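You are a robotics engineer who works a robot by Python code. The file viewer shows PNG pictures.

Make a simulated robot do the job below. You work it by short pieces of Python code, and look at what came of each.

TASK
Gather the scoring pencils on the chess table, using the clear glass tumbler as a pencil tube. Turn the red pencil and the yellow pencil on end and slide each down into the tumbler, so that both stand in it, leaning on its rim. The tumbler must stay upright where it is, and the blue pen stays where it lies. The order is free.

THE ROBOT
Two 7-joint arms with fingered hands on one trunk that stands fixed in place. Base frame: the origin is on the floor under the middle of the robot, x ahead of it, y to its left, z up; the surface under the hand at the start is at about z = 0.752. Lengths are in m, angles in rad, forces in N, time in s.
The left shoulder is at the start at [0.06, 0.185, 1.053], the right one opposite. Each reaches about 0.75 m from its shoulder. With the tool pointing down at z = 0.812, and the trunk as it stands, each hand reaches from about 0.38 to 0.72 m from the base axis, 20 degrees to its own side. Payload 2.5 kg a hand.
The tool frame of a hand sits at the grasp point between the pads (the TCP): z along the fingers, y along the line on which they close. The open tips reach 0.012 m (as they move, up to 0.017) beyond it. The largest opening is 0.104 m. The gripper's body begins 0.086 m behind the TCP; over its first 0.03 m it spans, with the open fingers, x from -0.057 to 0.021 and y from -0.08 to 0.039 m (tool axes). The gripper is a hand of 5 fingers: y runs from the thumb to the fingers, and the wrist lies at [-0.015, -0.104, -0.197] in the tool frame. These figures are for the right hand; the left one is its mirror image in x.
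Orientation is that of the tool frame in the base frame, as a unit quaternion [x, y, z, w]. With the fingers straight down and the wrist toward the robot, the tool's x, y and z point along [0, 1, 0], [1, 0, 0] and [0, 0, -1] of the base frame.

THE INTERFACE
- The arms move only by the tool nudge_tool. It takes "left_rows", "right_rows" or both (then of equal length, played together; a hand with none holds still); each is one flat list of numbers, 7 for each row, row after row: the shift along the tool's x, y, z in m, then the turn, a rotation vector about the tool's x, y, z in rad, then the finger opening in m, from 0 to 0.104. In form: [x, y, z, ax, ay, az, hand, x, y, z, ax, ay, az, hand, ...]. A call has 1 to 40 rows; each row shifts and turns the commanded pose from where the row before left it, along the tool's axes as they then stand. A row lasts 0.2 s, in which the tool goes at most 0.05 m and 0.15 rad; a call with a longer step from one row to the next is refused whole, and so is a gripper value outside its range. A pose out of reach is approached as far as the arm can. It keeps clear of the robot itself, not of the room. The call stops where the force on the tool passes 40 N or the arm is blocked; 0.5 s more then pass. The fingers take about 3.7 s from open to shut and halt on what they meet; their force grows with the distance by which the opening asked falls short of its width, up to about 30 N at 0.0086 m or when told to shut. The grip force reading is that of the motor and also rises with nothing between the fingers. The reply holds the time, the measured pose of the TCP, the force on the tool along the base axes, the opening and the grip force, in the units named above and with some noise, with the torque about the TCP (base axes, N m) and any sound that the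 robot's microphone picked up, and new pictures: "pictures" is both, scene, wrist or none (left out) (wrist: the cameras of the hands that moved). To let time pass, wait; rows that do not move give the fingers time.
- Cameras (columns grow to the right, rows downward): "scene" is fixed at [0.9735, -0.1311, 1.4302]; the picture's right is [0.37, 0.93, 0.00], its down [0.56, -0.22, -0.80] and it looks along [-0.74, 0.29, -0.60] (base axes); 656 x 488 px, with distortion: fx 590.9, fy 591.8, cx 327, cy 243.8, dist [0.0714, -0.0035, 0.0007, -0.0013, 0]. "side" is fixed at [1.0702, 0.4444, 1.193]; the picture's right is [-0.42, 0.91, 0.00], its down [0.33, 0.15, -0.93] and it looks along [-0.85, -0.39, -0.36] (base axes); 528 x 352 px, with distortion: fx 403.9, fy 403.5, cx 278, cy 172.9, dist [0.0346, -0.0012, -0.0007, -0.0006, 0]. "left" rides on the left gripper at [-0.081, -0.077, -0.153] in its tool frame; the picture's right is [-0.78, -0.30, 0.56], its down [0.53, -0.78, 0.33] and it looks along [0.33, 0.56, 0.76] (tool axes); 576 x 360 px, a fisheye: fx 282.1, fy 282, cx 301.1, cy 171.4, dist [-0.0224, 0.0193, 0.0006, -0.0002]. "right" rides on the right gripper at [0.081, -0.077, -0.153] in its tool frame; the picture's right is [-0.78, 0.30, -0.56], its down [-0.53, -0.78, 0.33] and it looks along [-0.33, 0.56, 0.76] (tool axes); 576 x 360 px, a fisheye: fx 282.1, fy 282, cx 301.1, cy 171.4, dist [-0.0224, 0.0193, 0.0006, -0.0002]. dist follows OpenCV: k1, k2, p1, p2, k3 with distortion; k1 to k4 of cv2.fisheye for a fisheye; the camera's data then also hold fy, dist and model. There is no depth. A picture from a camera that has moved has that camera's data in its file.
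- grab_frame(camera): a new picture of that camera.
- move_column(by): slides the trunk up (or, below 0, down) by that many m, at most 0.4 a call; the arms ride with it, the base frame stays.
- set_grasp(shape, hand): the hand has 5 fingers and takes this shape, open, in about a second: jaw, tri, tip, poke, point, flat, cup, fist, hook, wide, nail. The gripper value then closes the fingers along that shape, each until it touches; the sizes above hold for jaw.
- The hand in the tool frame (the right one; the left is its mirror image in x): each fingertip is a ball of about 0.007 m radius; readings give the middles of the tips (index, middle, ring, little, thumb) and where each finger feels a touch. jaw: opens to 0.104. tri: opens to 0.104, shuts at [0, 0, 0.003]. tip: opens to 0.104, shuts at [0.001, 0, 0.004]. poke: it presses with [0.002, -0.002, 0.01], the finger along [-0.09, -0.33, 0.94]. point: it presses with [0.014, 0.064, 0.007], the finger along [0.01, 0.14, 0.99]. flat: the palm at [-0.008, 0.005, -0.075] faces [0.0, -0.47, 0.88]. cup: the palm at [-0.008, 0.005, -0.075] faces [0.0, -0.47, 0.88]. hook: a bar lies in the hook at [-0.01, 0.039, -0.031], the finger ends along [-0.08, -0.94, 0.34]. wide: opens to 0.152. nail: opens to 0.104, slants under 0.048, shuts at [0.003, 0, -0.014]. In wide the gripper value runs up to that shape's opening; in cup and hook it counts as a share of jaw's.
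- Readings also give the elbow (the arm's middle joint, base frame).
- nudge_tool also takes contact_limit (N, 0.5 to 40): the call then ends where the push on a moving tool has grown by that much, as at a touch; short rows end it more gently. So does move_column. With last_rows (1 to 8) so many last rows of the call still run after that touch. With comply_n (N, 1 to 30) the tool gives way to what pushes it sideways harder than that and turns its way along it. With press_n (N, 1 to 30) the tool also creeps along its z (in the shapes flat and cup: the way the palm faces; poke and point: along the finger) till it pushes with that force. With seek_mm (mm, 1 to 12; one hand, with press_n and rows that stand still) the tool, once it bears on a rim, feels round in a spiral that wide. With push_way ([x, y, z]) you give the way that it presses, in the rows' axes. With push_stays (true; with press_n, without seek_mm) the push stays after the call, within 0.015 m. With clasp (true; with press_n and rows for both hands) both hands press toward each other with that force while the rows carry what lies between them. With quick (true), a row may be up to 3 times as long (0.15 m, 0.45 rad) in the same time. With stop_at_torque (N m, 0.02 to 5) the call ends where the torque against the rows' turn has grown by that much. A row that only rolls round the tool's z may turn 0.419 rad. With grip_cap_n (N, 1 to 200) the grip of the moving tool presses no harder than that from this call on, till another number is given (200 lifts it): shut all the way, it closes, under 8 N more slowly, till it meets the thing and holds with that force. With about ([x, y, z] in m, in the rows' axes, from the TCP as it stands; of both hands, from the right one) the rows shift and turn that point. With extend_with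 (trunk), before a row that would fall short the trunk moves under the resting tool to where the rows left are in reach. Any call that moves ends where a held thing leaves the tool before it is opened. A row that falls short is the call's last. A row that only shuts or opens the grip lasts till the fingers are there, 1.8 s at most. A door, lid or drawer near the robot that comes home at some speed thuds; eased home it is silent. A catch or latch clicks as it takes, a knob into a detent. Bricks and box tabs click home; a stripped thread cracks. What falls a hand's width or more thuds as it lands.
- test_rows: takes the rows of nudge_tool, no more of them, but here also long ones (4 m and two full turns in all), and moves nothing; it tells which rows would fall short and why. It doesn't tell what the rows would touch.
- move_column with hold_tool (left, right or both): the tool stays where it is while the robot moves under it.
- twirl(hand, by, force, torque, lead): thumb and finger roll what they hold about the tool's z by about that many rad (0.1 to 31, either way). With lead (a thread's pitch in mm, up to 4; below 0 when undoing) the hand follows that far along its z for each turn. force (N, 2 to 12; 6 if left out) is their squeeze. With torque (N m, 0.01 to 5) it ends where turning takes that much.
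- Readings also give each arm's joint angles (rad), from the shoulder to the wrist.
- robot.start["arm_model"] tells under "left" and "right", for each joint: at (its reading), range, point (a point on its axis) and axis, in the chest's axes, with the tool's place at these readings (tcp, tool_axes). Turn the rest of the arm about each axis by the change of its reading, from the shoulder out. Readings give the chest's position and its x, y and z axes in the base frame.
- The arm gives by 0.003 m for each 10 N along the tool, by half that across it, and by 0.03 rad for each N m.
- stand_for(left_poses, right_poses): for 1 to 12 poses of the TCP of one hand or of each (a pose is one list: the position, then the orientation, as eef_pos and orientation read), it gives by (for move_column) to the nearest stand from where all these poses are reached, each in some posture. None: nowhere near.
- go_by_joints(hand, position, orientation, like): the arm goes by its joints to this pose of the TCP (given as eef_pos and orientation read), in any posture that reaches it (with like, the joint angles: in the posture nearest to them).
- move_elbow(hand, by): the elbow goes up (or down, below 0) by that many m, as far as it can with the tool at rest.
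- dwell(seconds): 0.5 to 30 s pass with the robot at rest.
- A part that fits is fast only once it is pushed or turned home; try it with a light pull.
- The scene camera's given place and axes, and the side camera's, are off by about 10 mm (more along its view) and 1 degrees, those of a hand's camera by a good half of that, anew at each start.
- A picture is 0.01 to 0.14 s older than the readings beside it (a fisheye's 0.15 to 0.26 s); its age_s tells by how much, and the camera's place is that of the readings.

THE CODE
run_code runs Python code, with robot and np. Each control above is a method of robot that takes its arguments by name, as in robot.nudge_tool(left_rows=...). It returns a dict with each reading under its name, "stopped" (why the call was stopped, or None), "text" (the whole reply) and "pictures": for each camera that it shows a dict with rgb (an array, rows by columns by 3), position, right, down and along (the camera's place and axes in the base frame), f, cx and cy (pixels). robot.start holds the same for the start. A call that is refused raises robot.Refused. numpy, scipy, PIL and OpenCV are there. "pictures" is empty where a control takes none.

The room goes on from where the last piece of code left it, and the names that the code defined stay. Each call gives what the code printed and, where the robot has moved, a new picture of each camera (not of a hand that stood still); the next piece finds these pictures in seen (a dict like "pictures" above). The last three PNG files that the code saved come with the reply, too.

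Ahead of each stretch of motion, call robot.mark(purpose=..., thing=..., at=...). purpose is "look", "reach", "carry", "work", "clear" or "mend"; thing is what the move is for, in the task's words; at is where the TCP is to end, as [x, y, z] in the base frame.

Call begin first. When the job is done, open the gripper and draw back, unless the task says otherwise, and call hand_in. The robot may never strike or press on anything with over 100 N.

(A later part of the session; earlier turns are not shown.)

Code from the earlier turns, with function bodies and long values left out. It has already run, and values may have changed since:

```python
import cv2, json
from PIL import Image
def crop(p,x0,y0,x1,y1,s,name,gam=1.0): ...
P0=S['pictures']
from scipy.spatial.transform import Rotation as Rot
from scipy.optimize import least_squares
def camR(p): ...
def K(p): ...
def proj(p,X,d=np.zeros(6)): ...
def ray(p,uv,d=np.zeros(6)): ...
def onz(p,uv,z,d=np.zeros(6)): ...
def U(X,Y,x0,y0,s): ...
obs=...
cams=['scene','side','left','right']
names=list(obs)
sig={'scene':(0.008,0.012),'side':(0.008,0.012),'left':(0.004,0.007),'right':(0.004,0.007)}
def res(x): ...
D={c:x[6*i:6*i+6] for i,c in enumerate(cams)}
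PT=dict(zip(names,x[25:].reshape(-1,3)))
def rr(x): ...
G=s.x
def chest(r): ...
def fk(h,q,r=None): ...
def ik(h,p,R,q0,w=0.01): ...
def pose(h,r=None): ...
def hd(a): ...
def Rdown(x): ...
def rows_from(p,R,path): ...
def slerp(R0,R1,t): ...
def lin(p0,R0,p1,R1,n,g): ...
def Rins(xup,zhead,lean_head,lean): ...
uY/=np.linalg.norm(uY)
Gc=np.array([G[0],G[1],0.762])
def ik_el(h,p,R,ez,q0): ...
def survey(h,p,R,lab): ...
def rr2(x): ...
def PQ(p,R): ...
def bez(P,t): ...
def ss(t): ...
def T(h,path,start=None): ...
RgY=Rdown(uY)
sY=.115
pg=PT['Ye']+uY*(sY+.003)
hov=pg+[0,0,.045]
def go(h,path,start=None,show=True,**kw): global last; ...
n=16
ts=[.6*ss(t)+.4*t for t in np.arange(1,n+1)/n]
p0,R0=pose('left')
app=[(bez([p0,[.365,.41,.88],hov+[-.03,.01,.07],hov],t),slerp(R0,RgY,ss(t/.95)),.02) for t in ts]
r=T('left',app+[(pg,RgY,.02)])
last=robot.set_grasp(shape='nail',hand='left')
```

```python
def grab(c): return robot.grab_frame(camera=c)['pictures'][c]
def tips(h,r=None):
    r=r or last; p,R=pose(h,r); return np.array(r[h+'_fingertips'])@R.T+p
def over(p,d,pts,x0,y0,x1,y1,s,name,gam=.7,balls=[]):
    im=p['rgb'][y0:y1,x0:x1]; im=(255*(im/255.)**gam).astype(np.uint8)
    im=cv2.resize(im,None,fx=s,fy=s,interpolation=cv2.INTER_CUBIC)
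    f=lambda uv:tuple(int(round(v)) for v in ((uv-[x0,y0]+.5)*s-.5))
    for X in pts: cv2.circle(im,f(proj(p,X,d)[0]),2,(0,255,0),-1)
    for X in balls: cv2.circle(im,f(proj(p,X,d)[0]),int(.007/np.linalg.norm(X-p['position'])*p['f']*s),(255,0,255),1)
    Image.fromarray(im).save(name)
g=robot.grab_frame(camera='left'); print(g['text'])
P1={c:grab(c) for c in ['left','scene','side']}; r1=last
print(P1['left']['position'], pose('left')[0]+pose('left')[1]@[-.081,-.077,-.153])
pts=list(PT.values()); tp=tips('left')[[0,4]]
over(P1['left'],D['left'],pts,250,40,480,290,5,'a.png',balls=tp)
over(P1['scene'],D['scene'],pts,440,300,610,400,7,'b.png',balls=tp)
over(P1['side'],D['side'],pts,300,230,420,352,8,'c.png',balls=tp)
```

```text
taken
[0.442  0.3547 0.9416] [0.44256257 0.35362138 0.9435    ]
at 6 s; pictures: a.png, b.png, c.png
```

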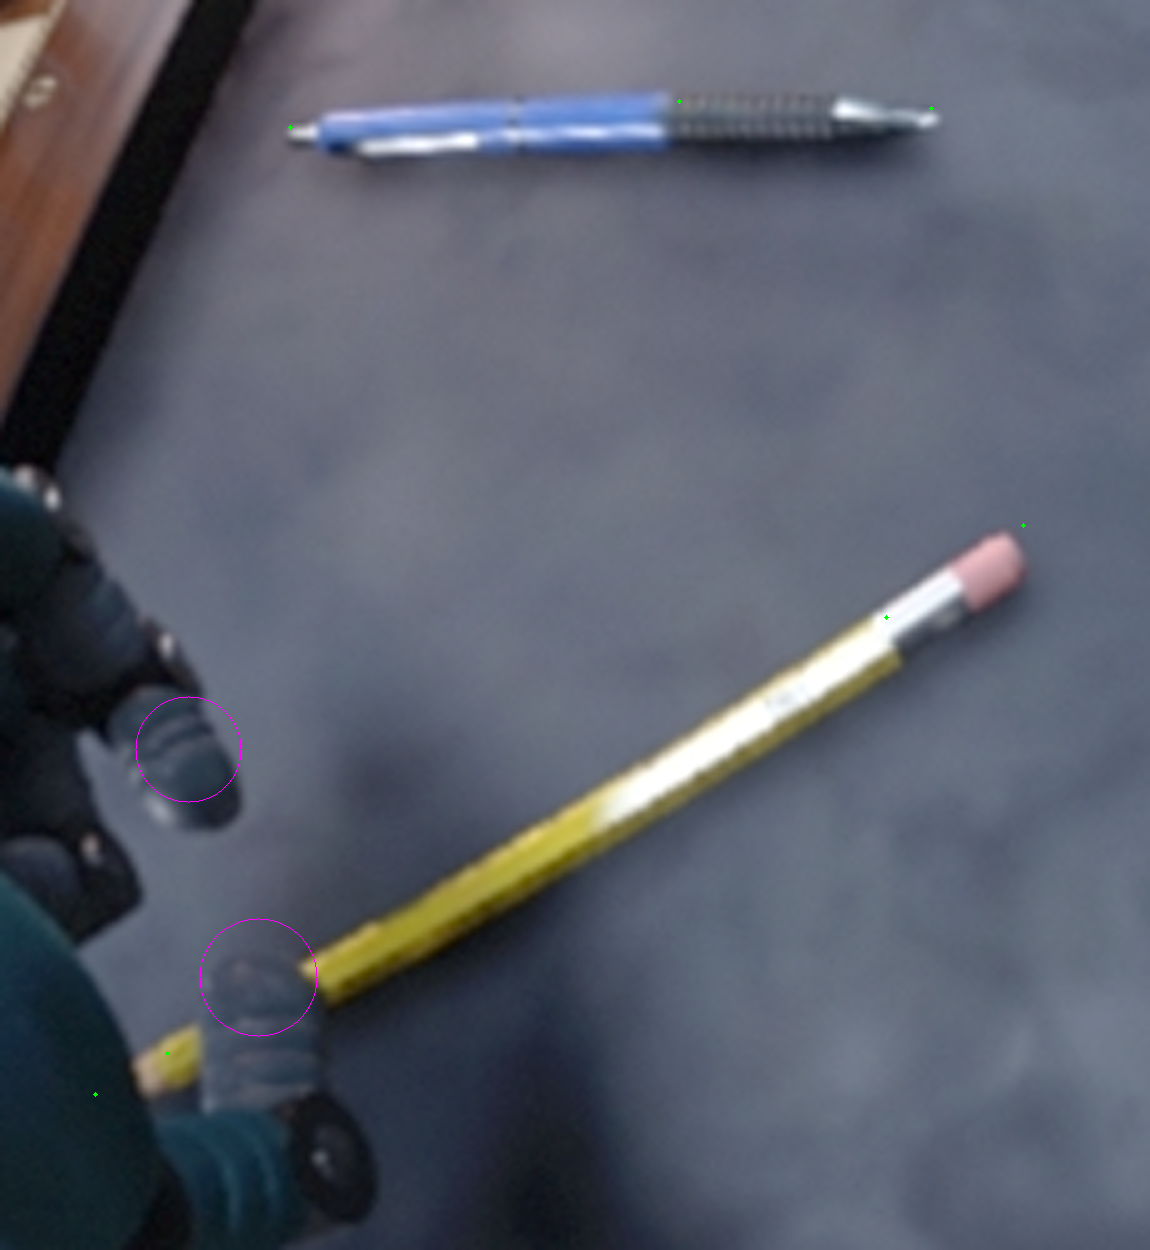

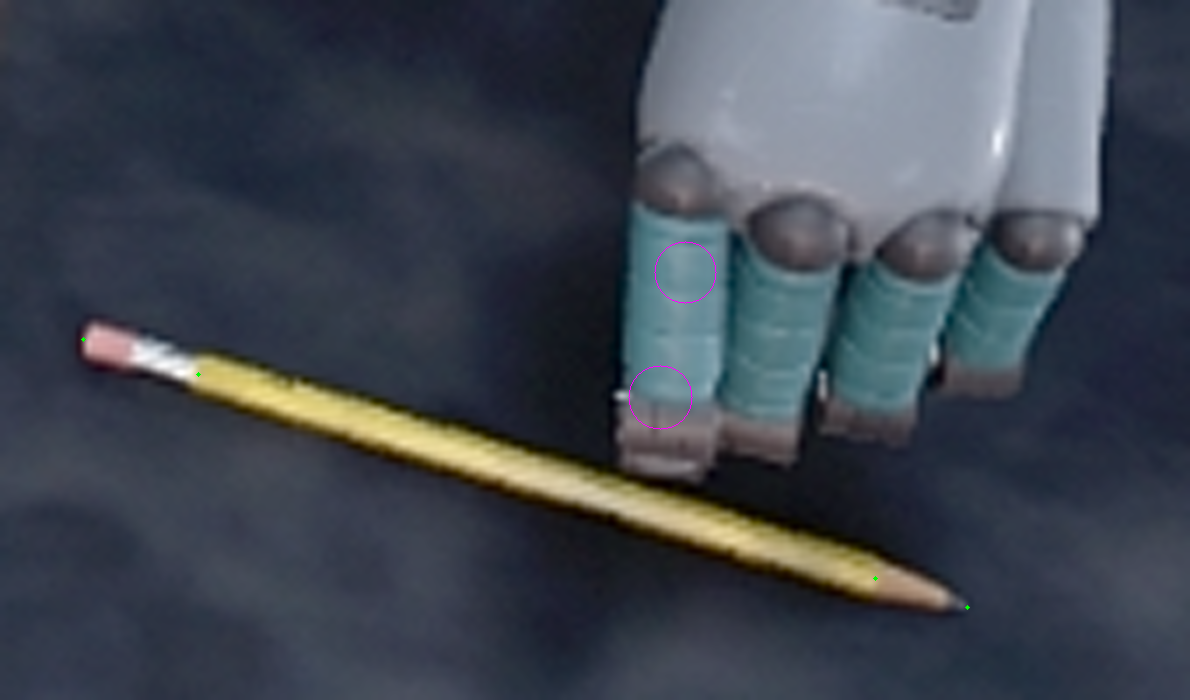

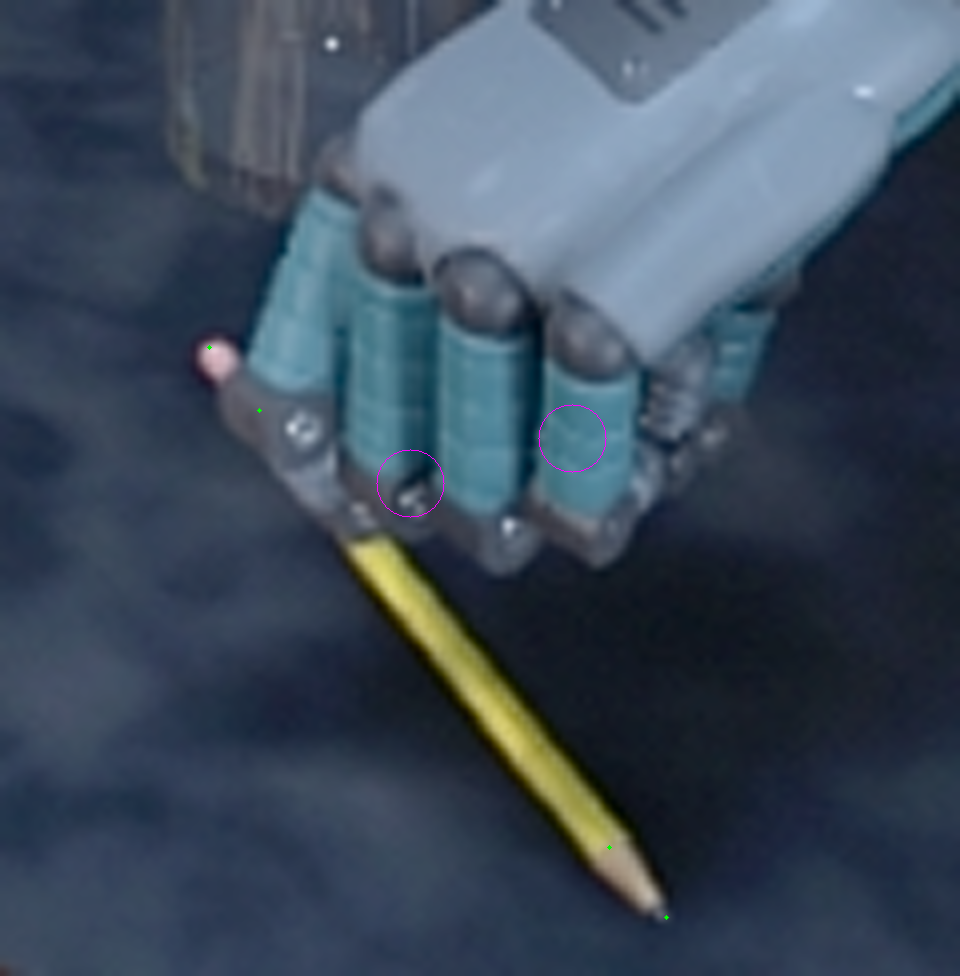

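```python
l1=(250,40,5)
views={'scene':('scene',P0['scene']),'side':('side',P0['side']),'left':('left',P0['left']),'right':('right',P0['right']),'l1':('left',P1['left'])}
obs['Yf']['l1']=U(888,637,*l1); obs['Ye']['l1']=U(1013,552,*l1); obs['Yw']['l1']=U(160,1066,*l1)
obs['Pb']['l1']=U(667,118,*l1); obs['Pe']['l1']=U(290,135,*l1); obs['Pt']['l1']=U(940,121,*l1)
fobs=[('l1',tp[0],U(195,778,*l1),2.),('l1',tp[1],U(252,992,*l1),2.)]
def bundle():
    global D,PT,ZT
    ev=[v for v in views if views[v][0] in('left','right')]
    def res(x):
        Dd={c:x[6*i:6*i+6] for i,c in enumerate(cams)}; X=x[25:25+3*len(names)].reshape(-1,3); zt=x[24]; r=[(zt-ZP[0])/ZP[1]]
        E=dict(zip(ev,x[25+3*len(names):].reshape(-1,6)))
        dv=lambda v:Dd[views[v][0]]+E.get(v,0)
        for c in cams: r+=list(Dd[c][:3]/sig[c][0])+list(Dd[c][3:]/sig[c][1])
        for v in ev: r+=list(E[v][:3]/.001)+list(E[v][3:]/.002)
        for n,Xp in zip(names,X):
            for v,uv in obs[n].items(): r+=list((proj(views[v][1],Xp,dv(v))[0]-uv)/0.7)
            if n!='Bc': r.append((Xp[2]-zt-(0.005 if n[0]=='P' else 0.004))/0.0007)
        for v,Xp,uv,sg in fobs: r+=list((proj(views[v][1],Xp,dv(v))[0]-uv)/sg)
        return np.array(r)
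    x0=np.r_[np.concatenate([D[c] for c in cams]),0.752,np.array([PT[n] for n in names]).ravel(),np.zeros(6*len(ev))]
    sol=least_squares(res,x0,loss='soft_l1',f_scale=2); x=sol.x
    D={c:x[6*i:6*i+6] for i,c in enumerate(cams)}; PT=dict(zip(names,x[25:25+3*len(names)].reshape(-1,3))); ZT=x[24]
    print('cost',sol.cost,'zt',ZT)
    for c in cams: print(c,D[c].round(4))
    for n in names: print(n,PT[n].round(4))
    print(x[25+3*len(names):].reshape(-1,6).round(4))
ZP=(.752,.003)
bundle()
s=least_squares(rr,G); G=s.x; print(G.round(4))
p,R=pose('left')
for n in ['Ye','Yf','Yw','Yt']: print(n,(R.T@(PT[n]-p)).round(4))
over(P1['left'],D['left'],list(PT.values()),250,150,350,290,8,'a.png',balls=tp,gam=.5)
# pencil width
a,b=ray(P1['left'],U(578,803,*l1),D['left']),ray(P1['left'],U(607,853,*l1),D['left'])
print('width',np.arccos(a[1]@b[1])*np.linalg.norm(onz(P1['left'],U(592,828,*l1),.756,D['left'])-a[0]))
```

```text
cost 25.912831999069866 zt 0.7519894570602786
scene [ 0.0002  0.0043  0.0016 -0.0078  0.0076  0.0079]
side [ 0.0057  0.0012  0.0002 -0.0045  0.0035 -0.0012]
left [-0.0018 -0.0018 -0.0052 -0.005  -0.0024 -0.0011]
right [ 0.0004 -0.002   0.0048  0.0004  0.0105  0.0035]
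Yf [0.4908 0.292  0.7561]
Yw [0.588  0.3881 0.7561]
Ye [0.4743 0.2756 0.756 ]
Yt [0.5999 0.4007 0.7557]
Pb [0.5487 0.1995 0.7577]
Pe [0.6406 0.1993 0.757 ]
Pt [0.4988 0.1991 0.7564]
Rf [ 0.3323 -0.0463  0.7561]
Rw [ 0.4528 -0.1107  0.756 ]
Re [ 0.3101 -0.0351  0.756 ]
Rt [ 0.4682 -0.1189  0.7557]
Bc [0.6749 0.3262 0.7714]
[[-0.0001  0.0004 -0.0002 -0.0005 -0.0001  0.0005]
 [ 0.     -0.0001  0.0003  0.      0.0007  0.0003]
 [ 0.     -0.0005 -0.0001  0.0001 -0.0001 -0.0006]]
[0.3785 0.2694 0.8446 0.0389]
Ye [-0.1133  0.0008  0.0345]
Yf [-0.09    0.0007  0.0344]
Yw [0.0467 0.0007 0.0344]
Yt [0.064  0.0001 0.0348]
width 0.008661006421763715
at 6 s; pictures: a.png
```

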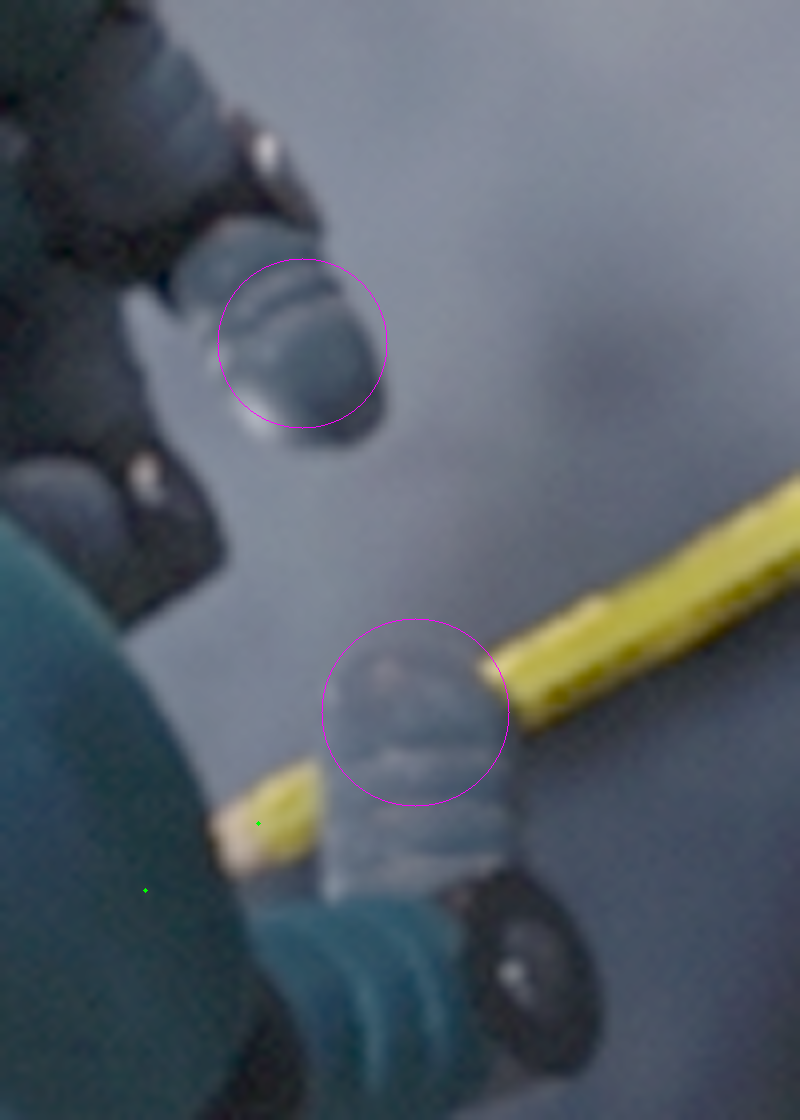

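```python
p,R=pose('left')
t=p+R@[.004,.001,0]; t[2]=.7505
path=[(p+(t-p)*k,R,.02) for k in (.2,.55,.85,1)]
print(T('left',path+[(t-[0,0,.008],R,.02)]))
go('left',path,pictures='wrist')
print((pose('left')[1].T@(PT['Yf']-pose('left')[0])).round(4))
over(last['pictures']['left'],D['left'],list(PT.values()),250,120,400,290,7,'a.png',balls=tips('left')[[0,4]],gam=.5)
```

```text
every row is in reach
time_s: 7.5
left_eef_pos: [0.5573, 0.3594, 0.7503]
left_orientation: [0.925, 0.38, 0.0, 0.001]
left_force: [0.3, -0.3, 0.1]
left_moment: [0.0, -0.01, 0.04]
left_gripper_width: 0.0202
left_gripper_force: 0.1
left_shape: nail
left_fingertips: [[-0.0035, 0.0166, -0.0139], [0.0087, -0.0042, -0.047], [0.0248, -0.0068, -0.0548], [0.0361, -0.0085, -0.062], [-0.0035, -0.0182, -0.0153]]
left_joint angles: [1.016, 0.682, -0.433, 0.627, 1.311, -1.333, -1.178]
left_elbow: [0.2521, 0.3482, 0.9542]
left joints allow a turn about the tool's z of: [0.0, -2.618]
trunk travel left (down, up): [-0.608, 0.242]
chest position: [0.005, 0.0016, 1.0513]
stopped: None aim [0.5578 0.3579 0.7505]
[-0.0947  0.0012 -0.0057]
at 8 s; pictures: scene, left, side, a.png
```

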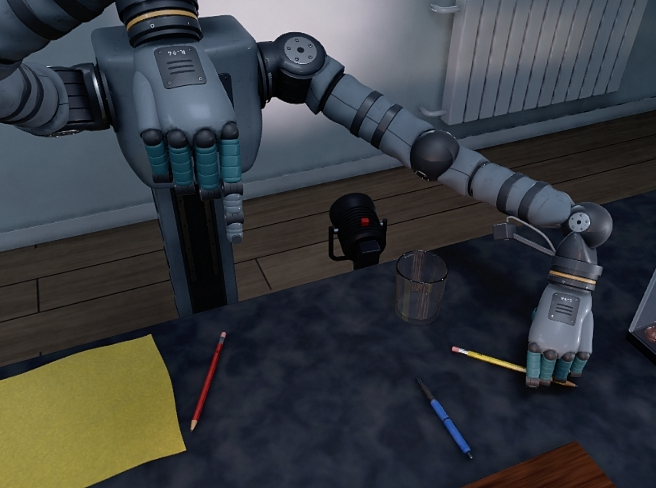

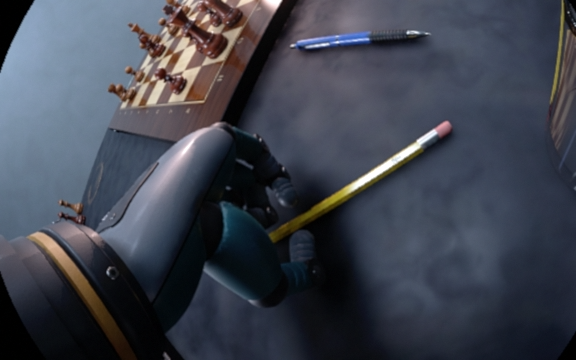

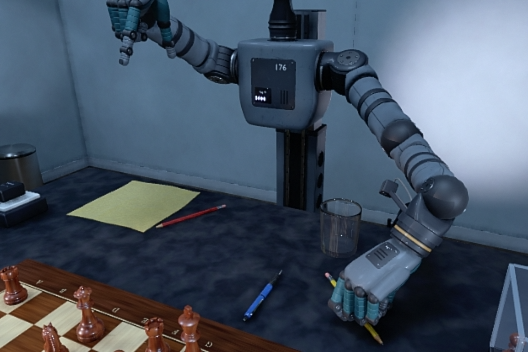

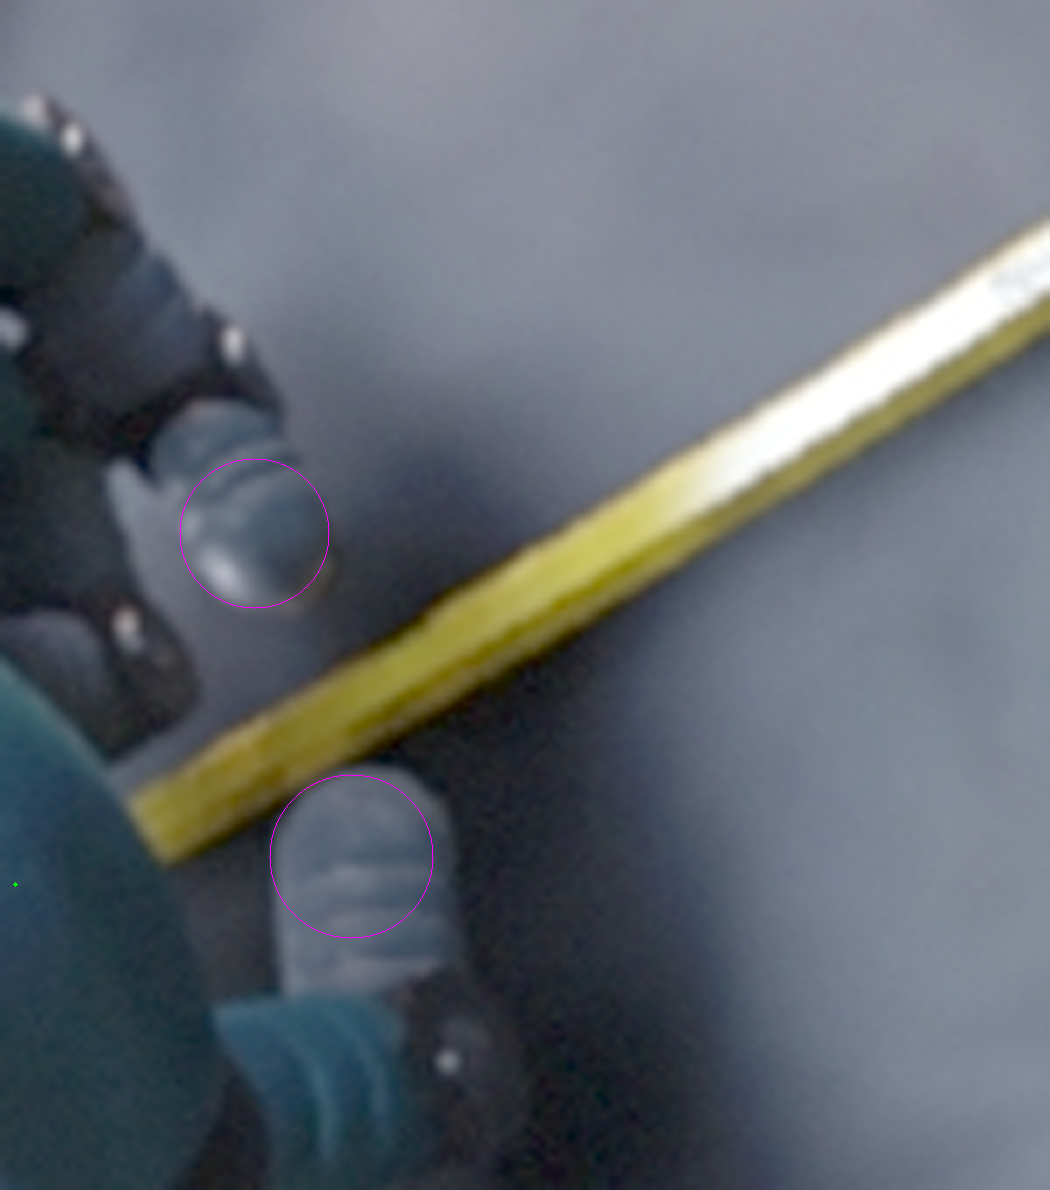

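```python
def rep(h):
    o='right' if h=='left' else 'left'
    print('\n'.join(l for l in last['text'].split('\n') if not l.startswith(o+'_') and not l.startswith('chest') and not l.startswith('trunk'))); print('stopped:',last['stopped'])
last=robot.nudge_tool(left_rows=[0,.0012,.002,0,0,0,.02]+[0,0,0,0,0,0,.02]*4,press_n=3); rep('left')
if last['left_force'][2]>1.5:
    last=robot.nudge_tool(left_rows=[0,0,0,0,0,0,0]*3,press_n=3,grip_cap_n=5,pictures='wrist'); rep('left')
over(grab('left'),D['left'],[],250,120,400,290,7,'a.png',balls=tips('left')[[0,4]],gam=.5)
```

```text
time_s: 8.7
left_eef_pos: [0.5575, 0.3583, 0.7454]
left_orientation: [0.925, 0.381, 0.001, 0.002]
left_force: [0.5, 0.4, 3.7]
left_mean force: [0.09, 0.18, 1.36]
left_moment: [0.0, 0.0, -0.02]
left_gripper_width: 0.0204
left_gripper_force: 0.2
left_shape: nail
left_fingertips: [[-0.0035, 0.0166, -0.0139], [0.0087, -0.0042, -0.047], [0.0248, -0.0068, -0.0548], [0.0361, -0.0085, -0.062], [-0.0035, -0.0182, -0.0153]]
left_touch: [[-0.0062, 0.0156, -0.0068], -, -, -, [-0.0022, -0.018, -0.0068]]
left_joint angles: [1.021, 0.668, -0.431, 0.593, 1.307, -1.319, -1.201]
left_elbow: [0.2571, 0.3452, 0.9563]
left joints allow a turn about the tool's z of: [0.0, -2.618]
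stopped: None
time_s: 10.7
left_eef_pos: [0.5574, 0.3583, 0.7456]
left_orientation: [0.924, 0.381, 0.001, 0.002]
left_force: [0.2, -0.8, 3.5]
left_mean force: [0.61, -0.52, 2.9]
left_moment: [-0.05, 0.0, -0.01]
left_gripper_width: 0.0042
left_gripper_force: 5.1
left_shape: nail
left_fingertips: [[-0.0041, 0.0069, -0.0142], [0.0079, -0.0043, -0.0559], [0.0254, -0.0073, -0.0619], [0.0367, -0.0066, -0.0685], [-0.0026, -0.0092, -0.0159]]
left_touch: [[-0.0039, 0.0069, -0.009], -, -, -, [-0.0031, -0.0053, -0.0133]]
left_joint angles: [1.019, 0.67, -0.431, 0.599, 1.309, -1.319, -1.197]
left_elbow: [0.2553, 0.3452, 0.9538]
left joints allow a turn about the tool's z of: [0.0, -2.618]
stopped: None
at 11 s; pictures: scene, left, side, a.png
```

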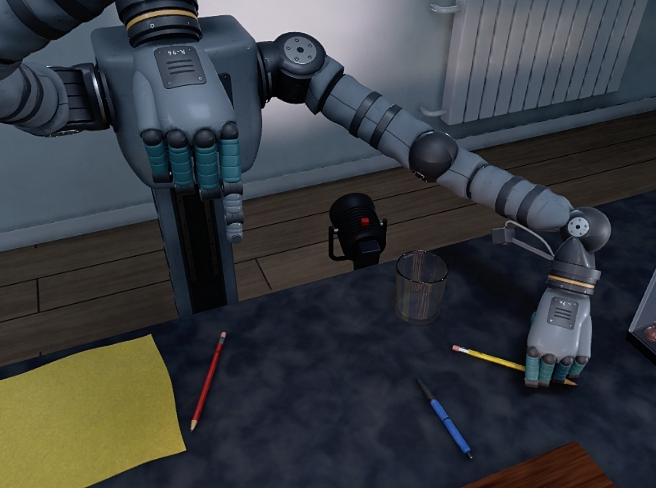

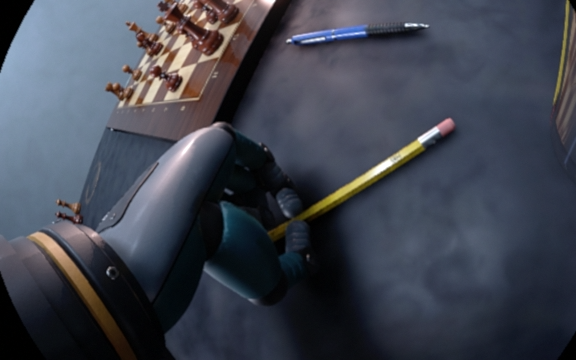

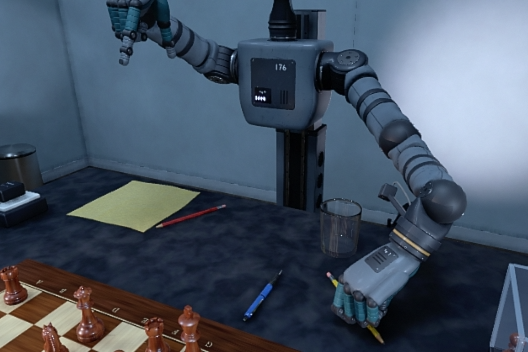

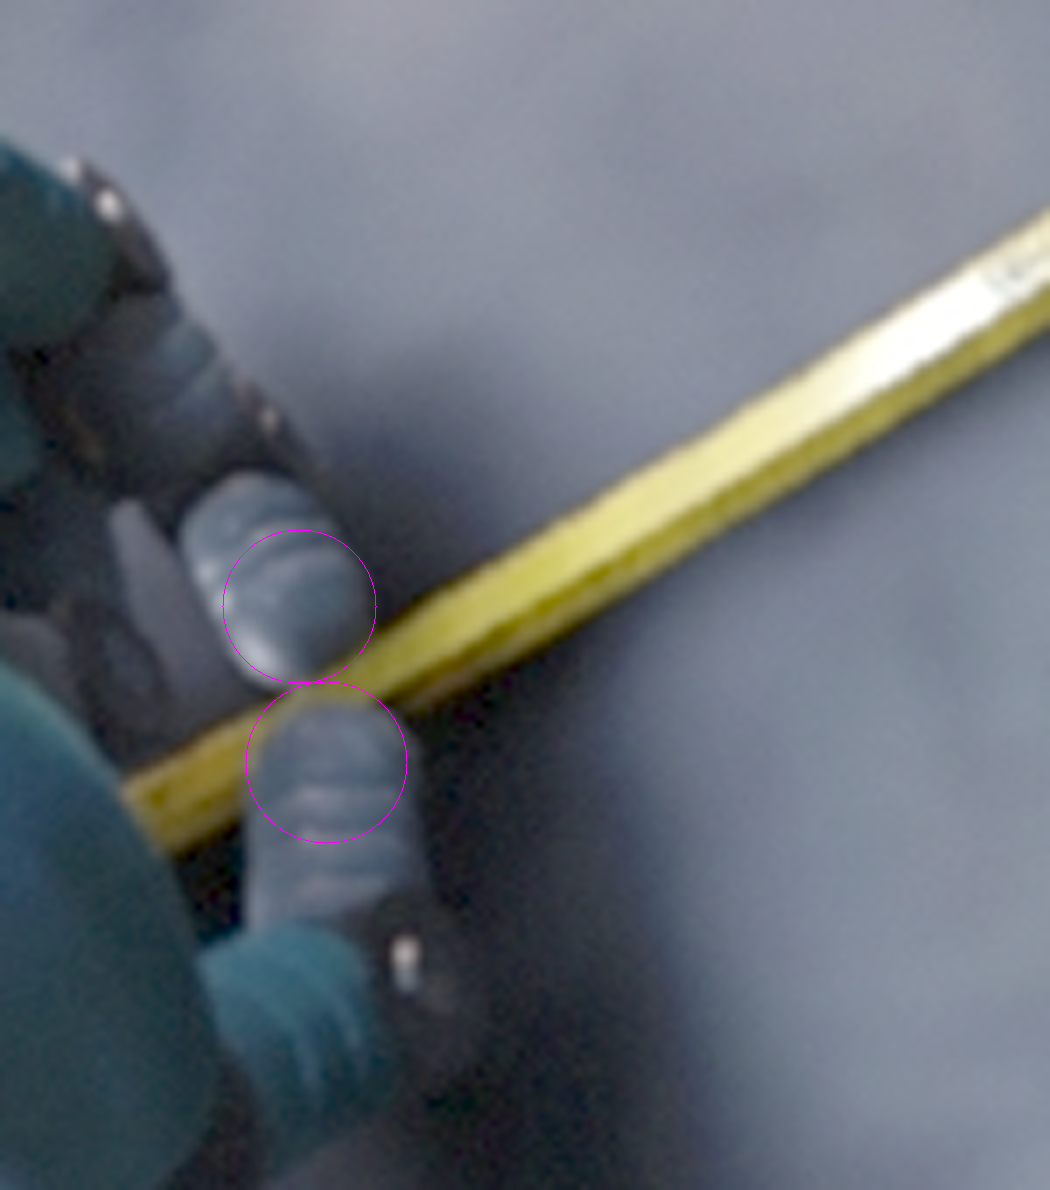

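```python
ZP=(.7522,.0005)
robot.mark(purpose='carry',thing='yellow pencil',at=[0.415,0.282,0.865])
last=robot.nudge_tool(left_rows=[0,0,-.008,0,0,0,0]*4,pictures='wrist'); rep('left')
P2={c:grab(c) for c in ['left','scene','side']}
lift=pose('left')[0][2]-.7456
pp=[PT[n]+[0,0,lift] for n in ['Ye','Yf','Yw','Yt']]
over(P2['left'],D['left'],pp,250,90,480,290,5,'a.png',balls=tips('left')[[0,4]])
over(P2['scene'],D['scene'],pp,440,300,610,400,7,'b.png')
over(P2['side'],D['side'],pp,300,230,420,352,8,'c.png')
```

```text
time_s: 11.9
left_eef_pos: [0.5581, 0.3594, 0.7761]
left_orientation: [0.925, 0.381, 0.0, 0.0]
left_force: [-0.1, 0.1, -0.4]
left_moment: [0.01, -0.01, 0.01]
left_gripper_width: 0.0034
left_gripper_force: 5.1
left_shape: nail
left_fingertips: [[-0.0041, 0.0069, -0.0142], [0.0088, -0.0028, -0.0563], [0.0244, -0.0045, -0.0639], [0.0361, -0.0061, -0.0693], [-0.0026, -0.0092, -0.0159]]
left_touch: [[-0.0022, 0.0025, -0.0114], -, -, -, [-0.0028, -0.0057, -0.0123]]
left_joint angles: [1.038, 0.705, -0.429, 0.693, 1.299, -1.384, -1.115]
left_elbow: [0.2494, 0.3532, 0.9614]
left joints allow a turn about the tool's z of: [0.0, -2.618]
stopped: None
at 12 s; pictures: scene, left, side, a.png, b.png, c.png
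```

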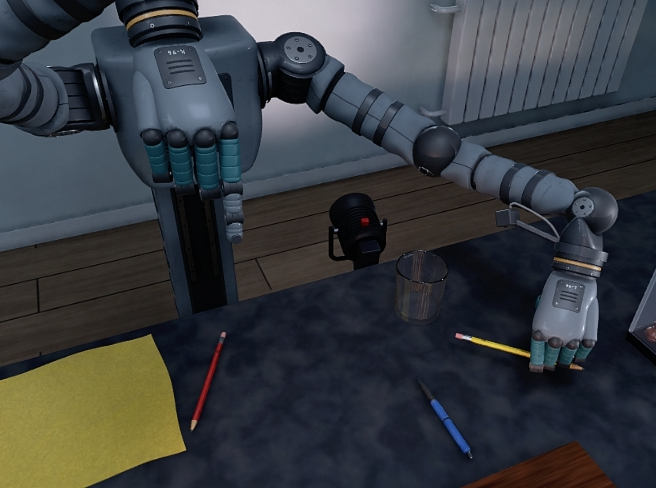

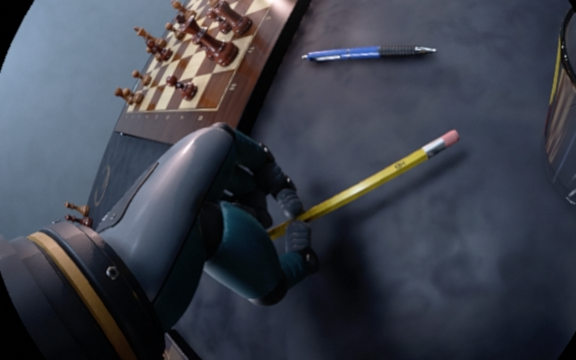

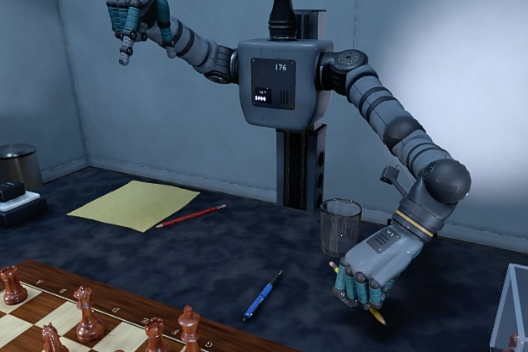

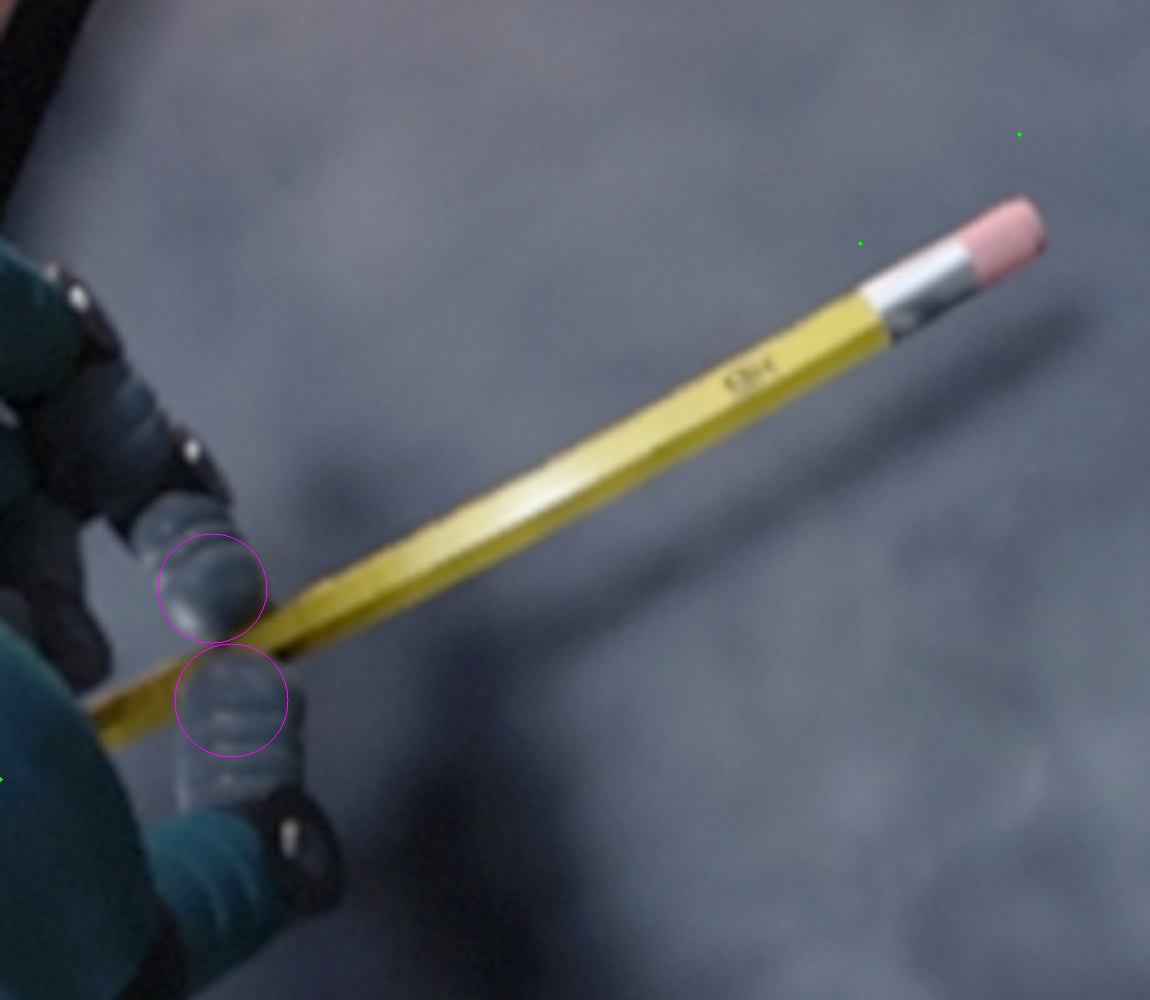

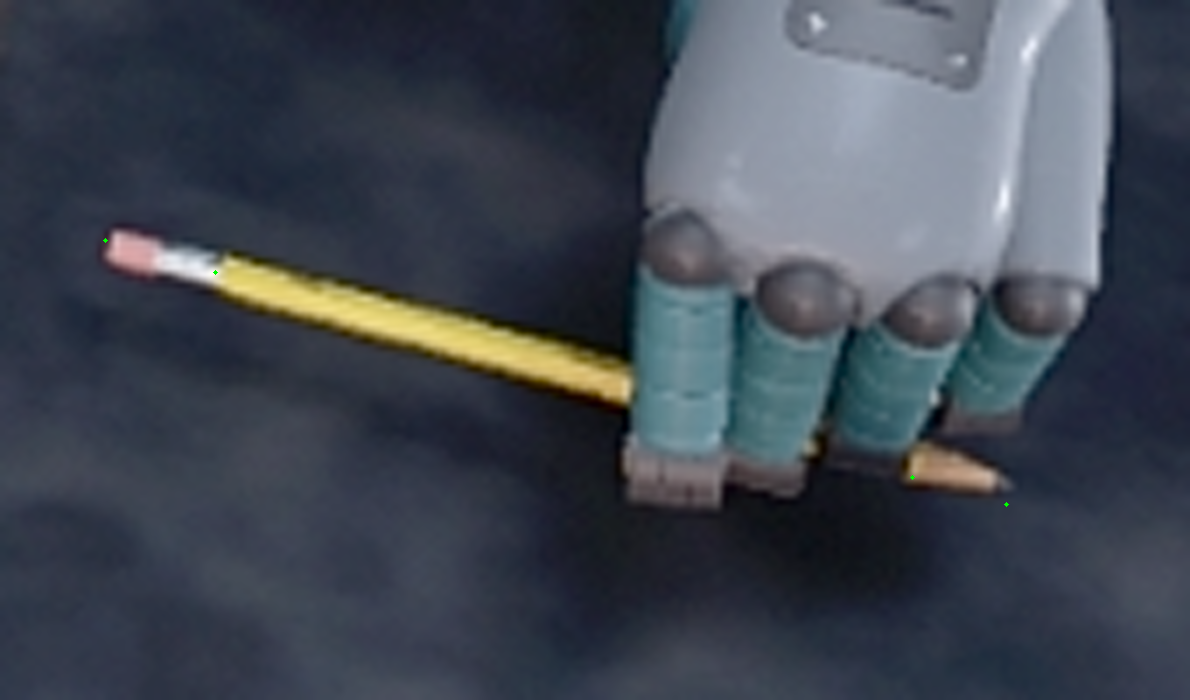

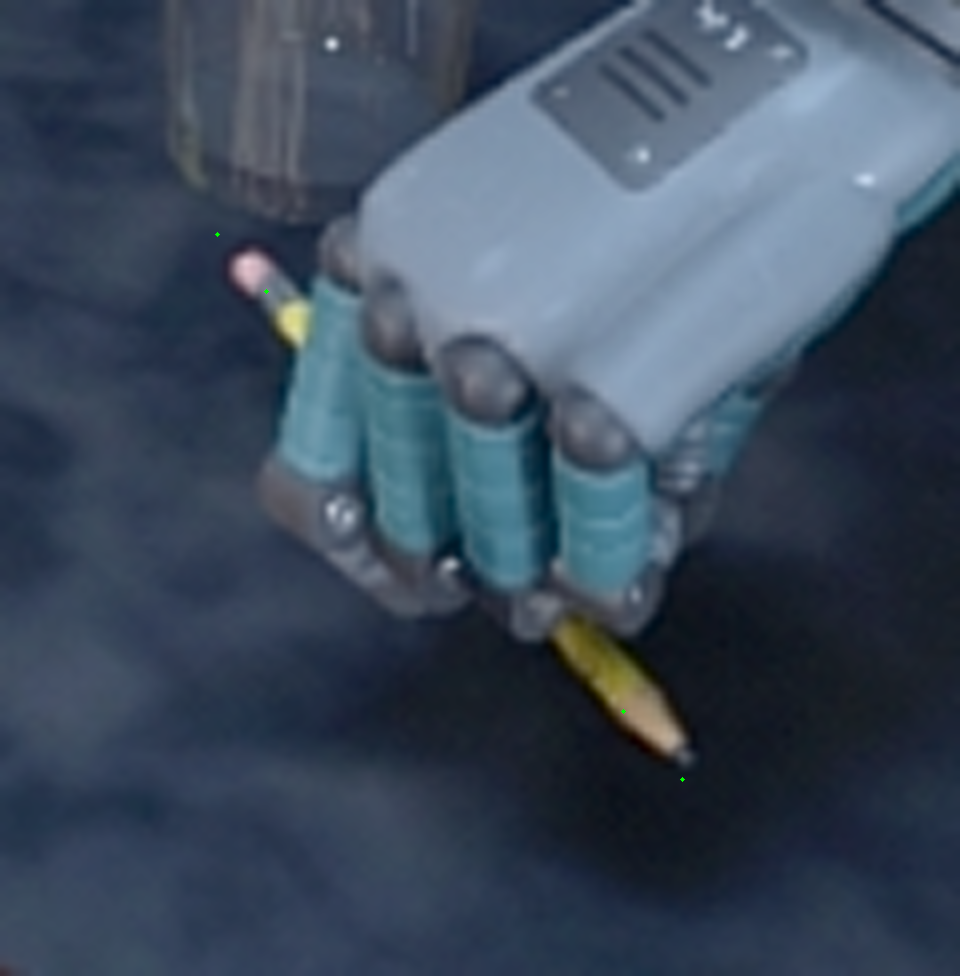

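```python
def tri(l):
    A=np.zeros((3,3)); b=np.zeros(3); rs=[]
    for p,uv,d,w in l:
        c,v=ray(p,uv,d); M=np.eye(3)-np.outer(v,v); A+=w*M; b+=w*M@c; rs.append((c,M))
    X=np.linalg.solve(A,b); return X,[round(float(np.linalg.norm(M@(X-c))),4) for c,M in rs]
p,R=pose('left')
E,e1=tri([(P2['left'],U(1033,218,250,90,5),D['left'],4),(P2['scene'],U(108,247,440,300,7),D['scene'],1),(P2['side'],U(246,264,300,230,8),D['side'],1)])
Tp,e2=tri([(P2['scene'],U(1013,486,440,300,7),D['scene'],1),(P2['side'],U(692,764,300,230,8),D['side'],1)])
Et,Tt=R.T@(E-p),R.T@(Tp-p); print(Et.round(4),e1,Tt.round(4),e2,np.linalg.norm(E-Tp))
def align(a,b):
    a=a/np.linalg.norm(a); b=b/np.linalg.norm(b); n=np.cross(a,b); return Rot.from_rotvec(n/np.linalg.norm(n)*np.arctan2(np.linalg.norm(n),a@b)).as_matrix()
def leanv(h,a): return hd(h)*np.sin(np.radians(a))+np.array([0,0,np.cos(np.radians(a))])
Gc=np.array([G[0],G[1],0.761])
LH=25
def Rfor(ax_t,xup,zh,lh,lean):
    Ri=Rins(xup,zh,lh,lean); return align(Ri@ax_t,leanv(lh,lean))@Ri
Ra=Rfor(Tt-Et,1,10,LH,18); Rb=Rfor(Tt-Et,1,10,LH,27)
Ea=Gc+hd(LH)*.008+[0,0,.11]; Eb=Gc-hd(LH)*.021+[0,0,.004]
pa=Ea-Ra@Et; pb=Eb-Rb@Et; print(pa.round(3),pb.round(3),'cam',(pb+Rb@[-.081,-.077,-.153]).round(3))
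n=18; ts=[.6*ss(t)+.4*t for t in np.arange(1,n+1)/n]
carry=[]
for t in ts:
    Rr=slerp(R,Ra,.5*ss(t)+.5*t); Ee=bez([E,E+[0,0,.08],Ea+[.02,.005,.04],Ea],t); carry.append((Ee-Rr@Et,Rr,0))
    print(Ee.round(3),carry[-1][0].round(3),'cam',(carry[-1][0]+Rr@[-.081,-.077,-.153]).round(3))
A=np.array(rows_from(p,R,carry)).reshape(-1,7); print(np.linalg.norm(A[:,:3],axis=1).max(),np.linalg.norm(A[:,3:6],axis=1).max())
print(T('left',carry+lin(pa,Ra,pb,Rb,5,0)+lin(pb,Rb,pb-Rb[:,2]*.04,Rb,2,.03)))
```

```text
[-0.1159 -0.0056 -0.0026] [0.0006, 0.0024, 0.0003] [ 0.0591 -0.0015 -0.0135] [0.0003, 0.0003] 0.17536317851545655
[0.428 0.287 0.978] [0.416 0.281 0.864] cam [0.231 0.32  0.859]
[0.472 0.282 0.785] [0.558 0.359 0.785] cam [0.444 0.356 0.936]
[0.471 0.282 0.794] [0.559 0.358 0.797] cam [0.44  0.355 0.945]
[0.47  0.282 0.804] [0.558 0.356 0.811] cam [0.434 0.353 0.955]
[0.467 0.281 0.816] [0.557 0.354 0.829] cam [0.425 0.35  0.966]
[0.463 0.281 0.828] [0.553 0.351 0.849] cam [0.414 0.346 0.977]
[0.458 0.281 0.84 ] [0.548 0.347 0.87 ] cam [0.399 0.343 0.987]
[0.452 0.28  0.851] [0.541 0.342 0.892] cam [0.382 0.339 0.995]
[0.444 0.28  0.861] [0.532 0.336 0.913] cam [0.363 0.335 1.   ]
[0.436 0.279 0.87 ] [0.52  0.329 0.933] cam [0.344 0.332 1.002]
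[0.428 0.278 0.877] [0.507 0.322 0.95 ] cam [0.325 0.33  1.002]
[0.42  0.278 0.881] [0.493 0.315 0.963] cam [0.307 0.328 0.998]
[0.412 0.277 0.884] [0.479 0.309 0.974] cam [0.291 0.327 0.993]
[0.405 0.276 0.885] [0.465 0.303 0.98 ] cam [0.278 0.327 0.985]
[0.399 0.275 0.884] [0.454 0.298 0.983] cam [0.267 0.326 0.977]
[0.394 0.274 0.881] [0.444 0.293 0.984] cam [0.258 0.326 0.969]
[0.39  0.274 0.878] [0.437 0.29  0.983] cam [0.252 0.326 0.961]
[0.387 0.273 0.874] [0.431 0.288 0.98 ] cam [0.248 0.326 0.955]
[0.386 0.273 0.871] [0.428 0.287 0.978] cam [0.245 0.326 0.95 ]
0.023994439864122512 0.11644812053923491
every row is in reach
at 12 s; pictures: scene, side
```

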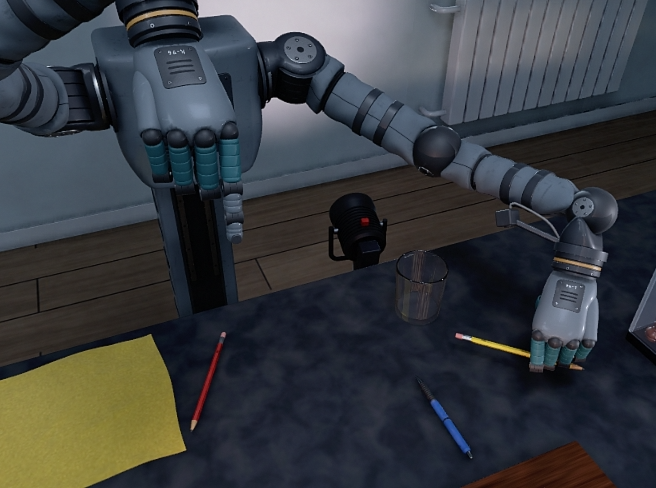

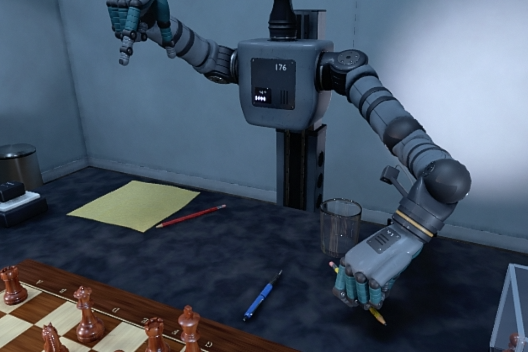

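```python
robot.mark(purpose='carry',thing='yellow pencil',at=[float(v) for v in pb])
go('left',carry)
P3={c:grab(c) for c in ['left','scene','side']}
p,R=pose('left'); pp=[p+R@Et,p+R@Tt]+[np.r_[G[:2],G[2]]+hd(a)*G[3] for a in range(0,360,20)]+[Gc]
over(P3['left'],D['left'],pp,260,20,576,280,4,'a.png')
over(P3['scene'],D['scene'],pp,360,100,560,340,5,'b.png')
over(P3['side'],D['side'],pp,290,80,430,270,6,'c.png')
```

```text
time_s: 16.3
left_eef_pos: [0.427, 0.2855, 0.9769]
left_orientation: [0.818, 0.107, 0.565, -0.014]
left_force: [0.2, -0.2, -0.5]
left_moment: [0.03, -0.03, 0.0]
left_gripper_width: 0.0033
left_gripper_force: 4.7
left_shape: nail
left_fingertips: [[-0.0041, 0.0069, -0.0142], [0.0088, -0.0028, -0.0563], [0.0244, -0.0045, -0.0639], [0.0361, -0.0061, -0.0693], [-0.0026, -0.0092, -0.0159]]
left_touch: [[-0.003, 0.0022, -0.0114], -, -, -, [-0.0033, -0.005, -0.0129]]
left_joint angles: [-0.168, 0.815, 0.705, 2.342, 1.468, -1.045, -1.452]
left_elbow: [0.0472, 0.3924, 0.8751]
left joints allow a turn about the tool's z of: [3.142, -1.222]
trunk travel left (down, up): [-0.608, 0.242]
chest position: [0.0025, 0.0002, 1.0529]
stopped: None aim [0.4278 0.2866 0.9782]
at 16 s; pictures: scene, left, side, a.png, b.png, c.png
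```

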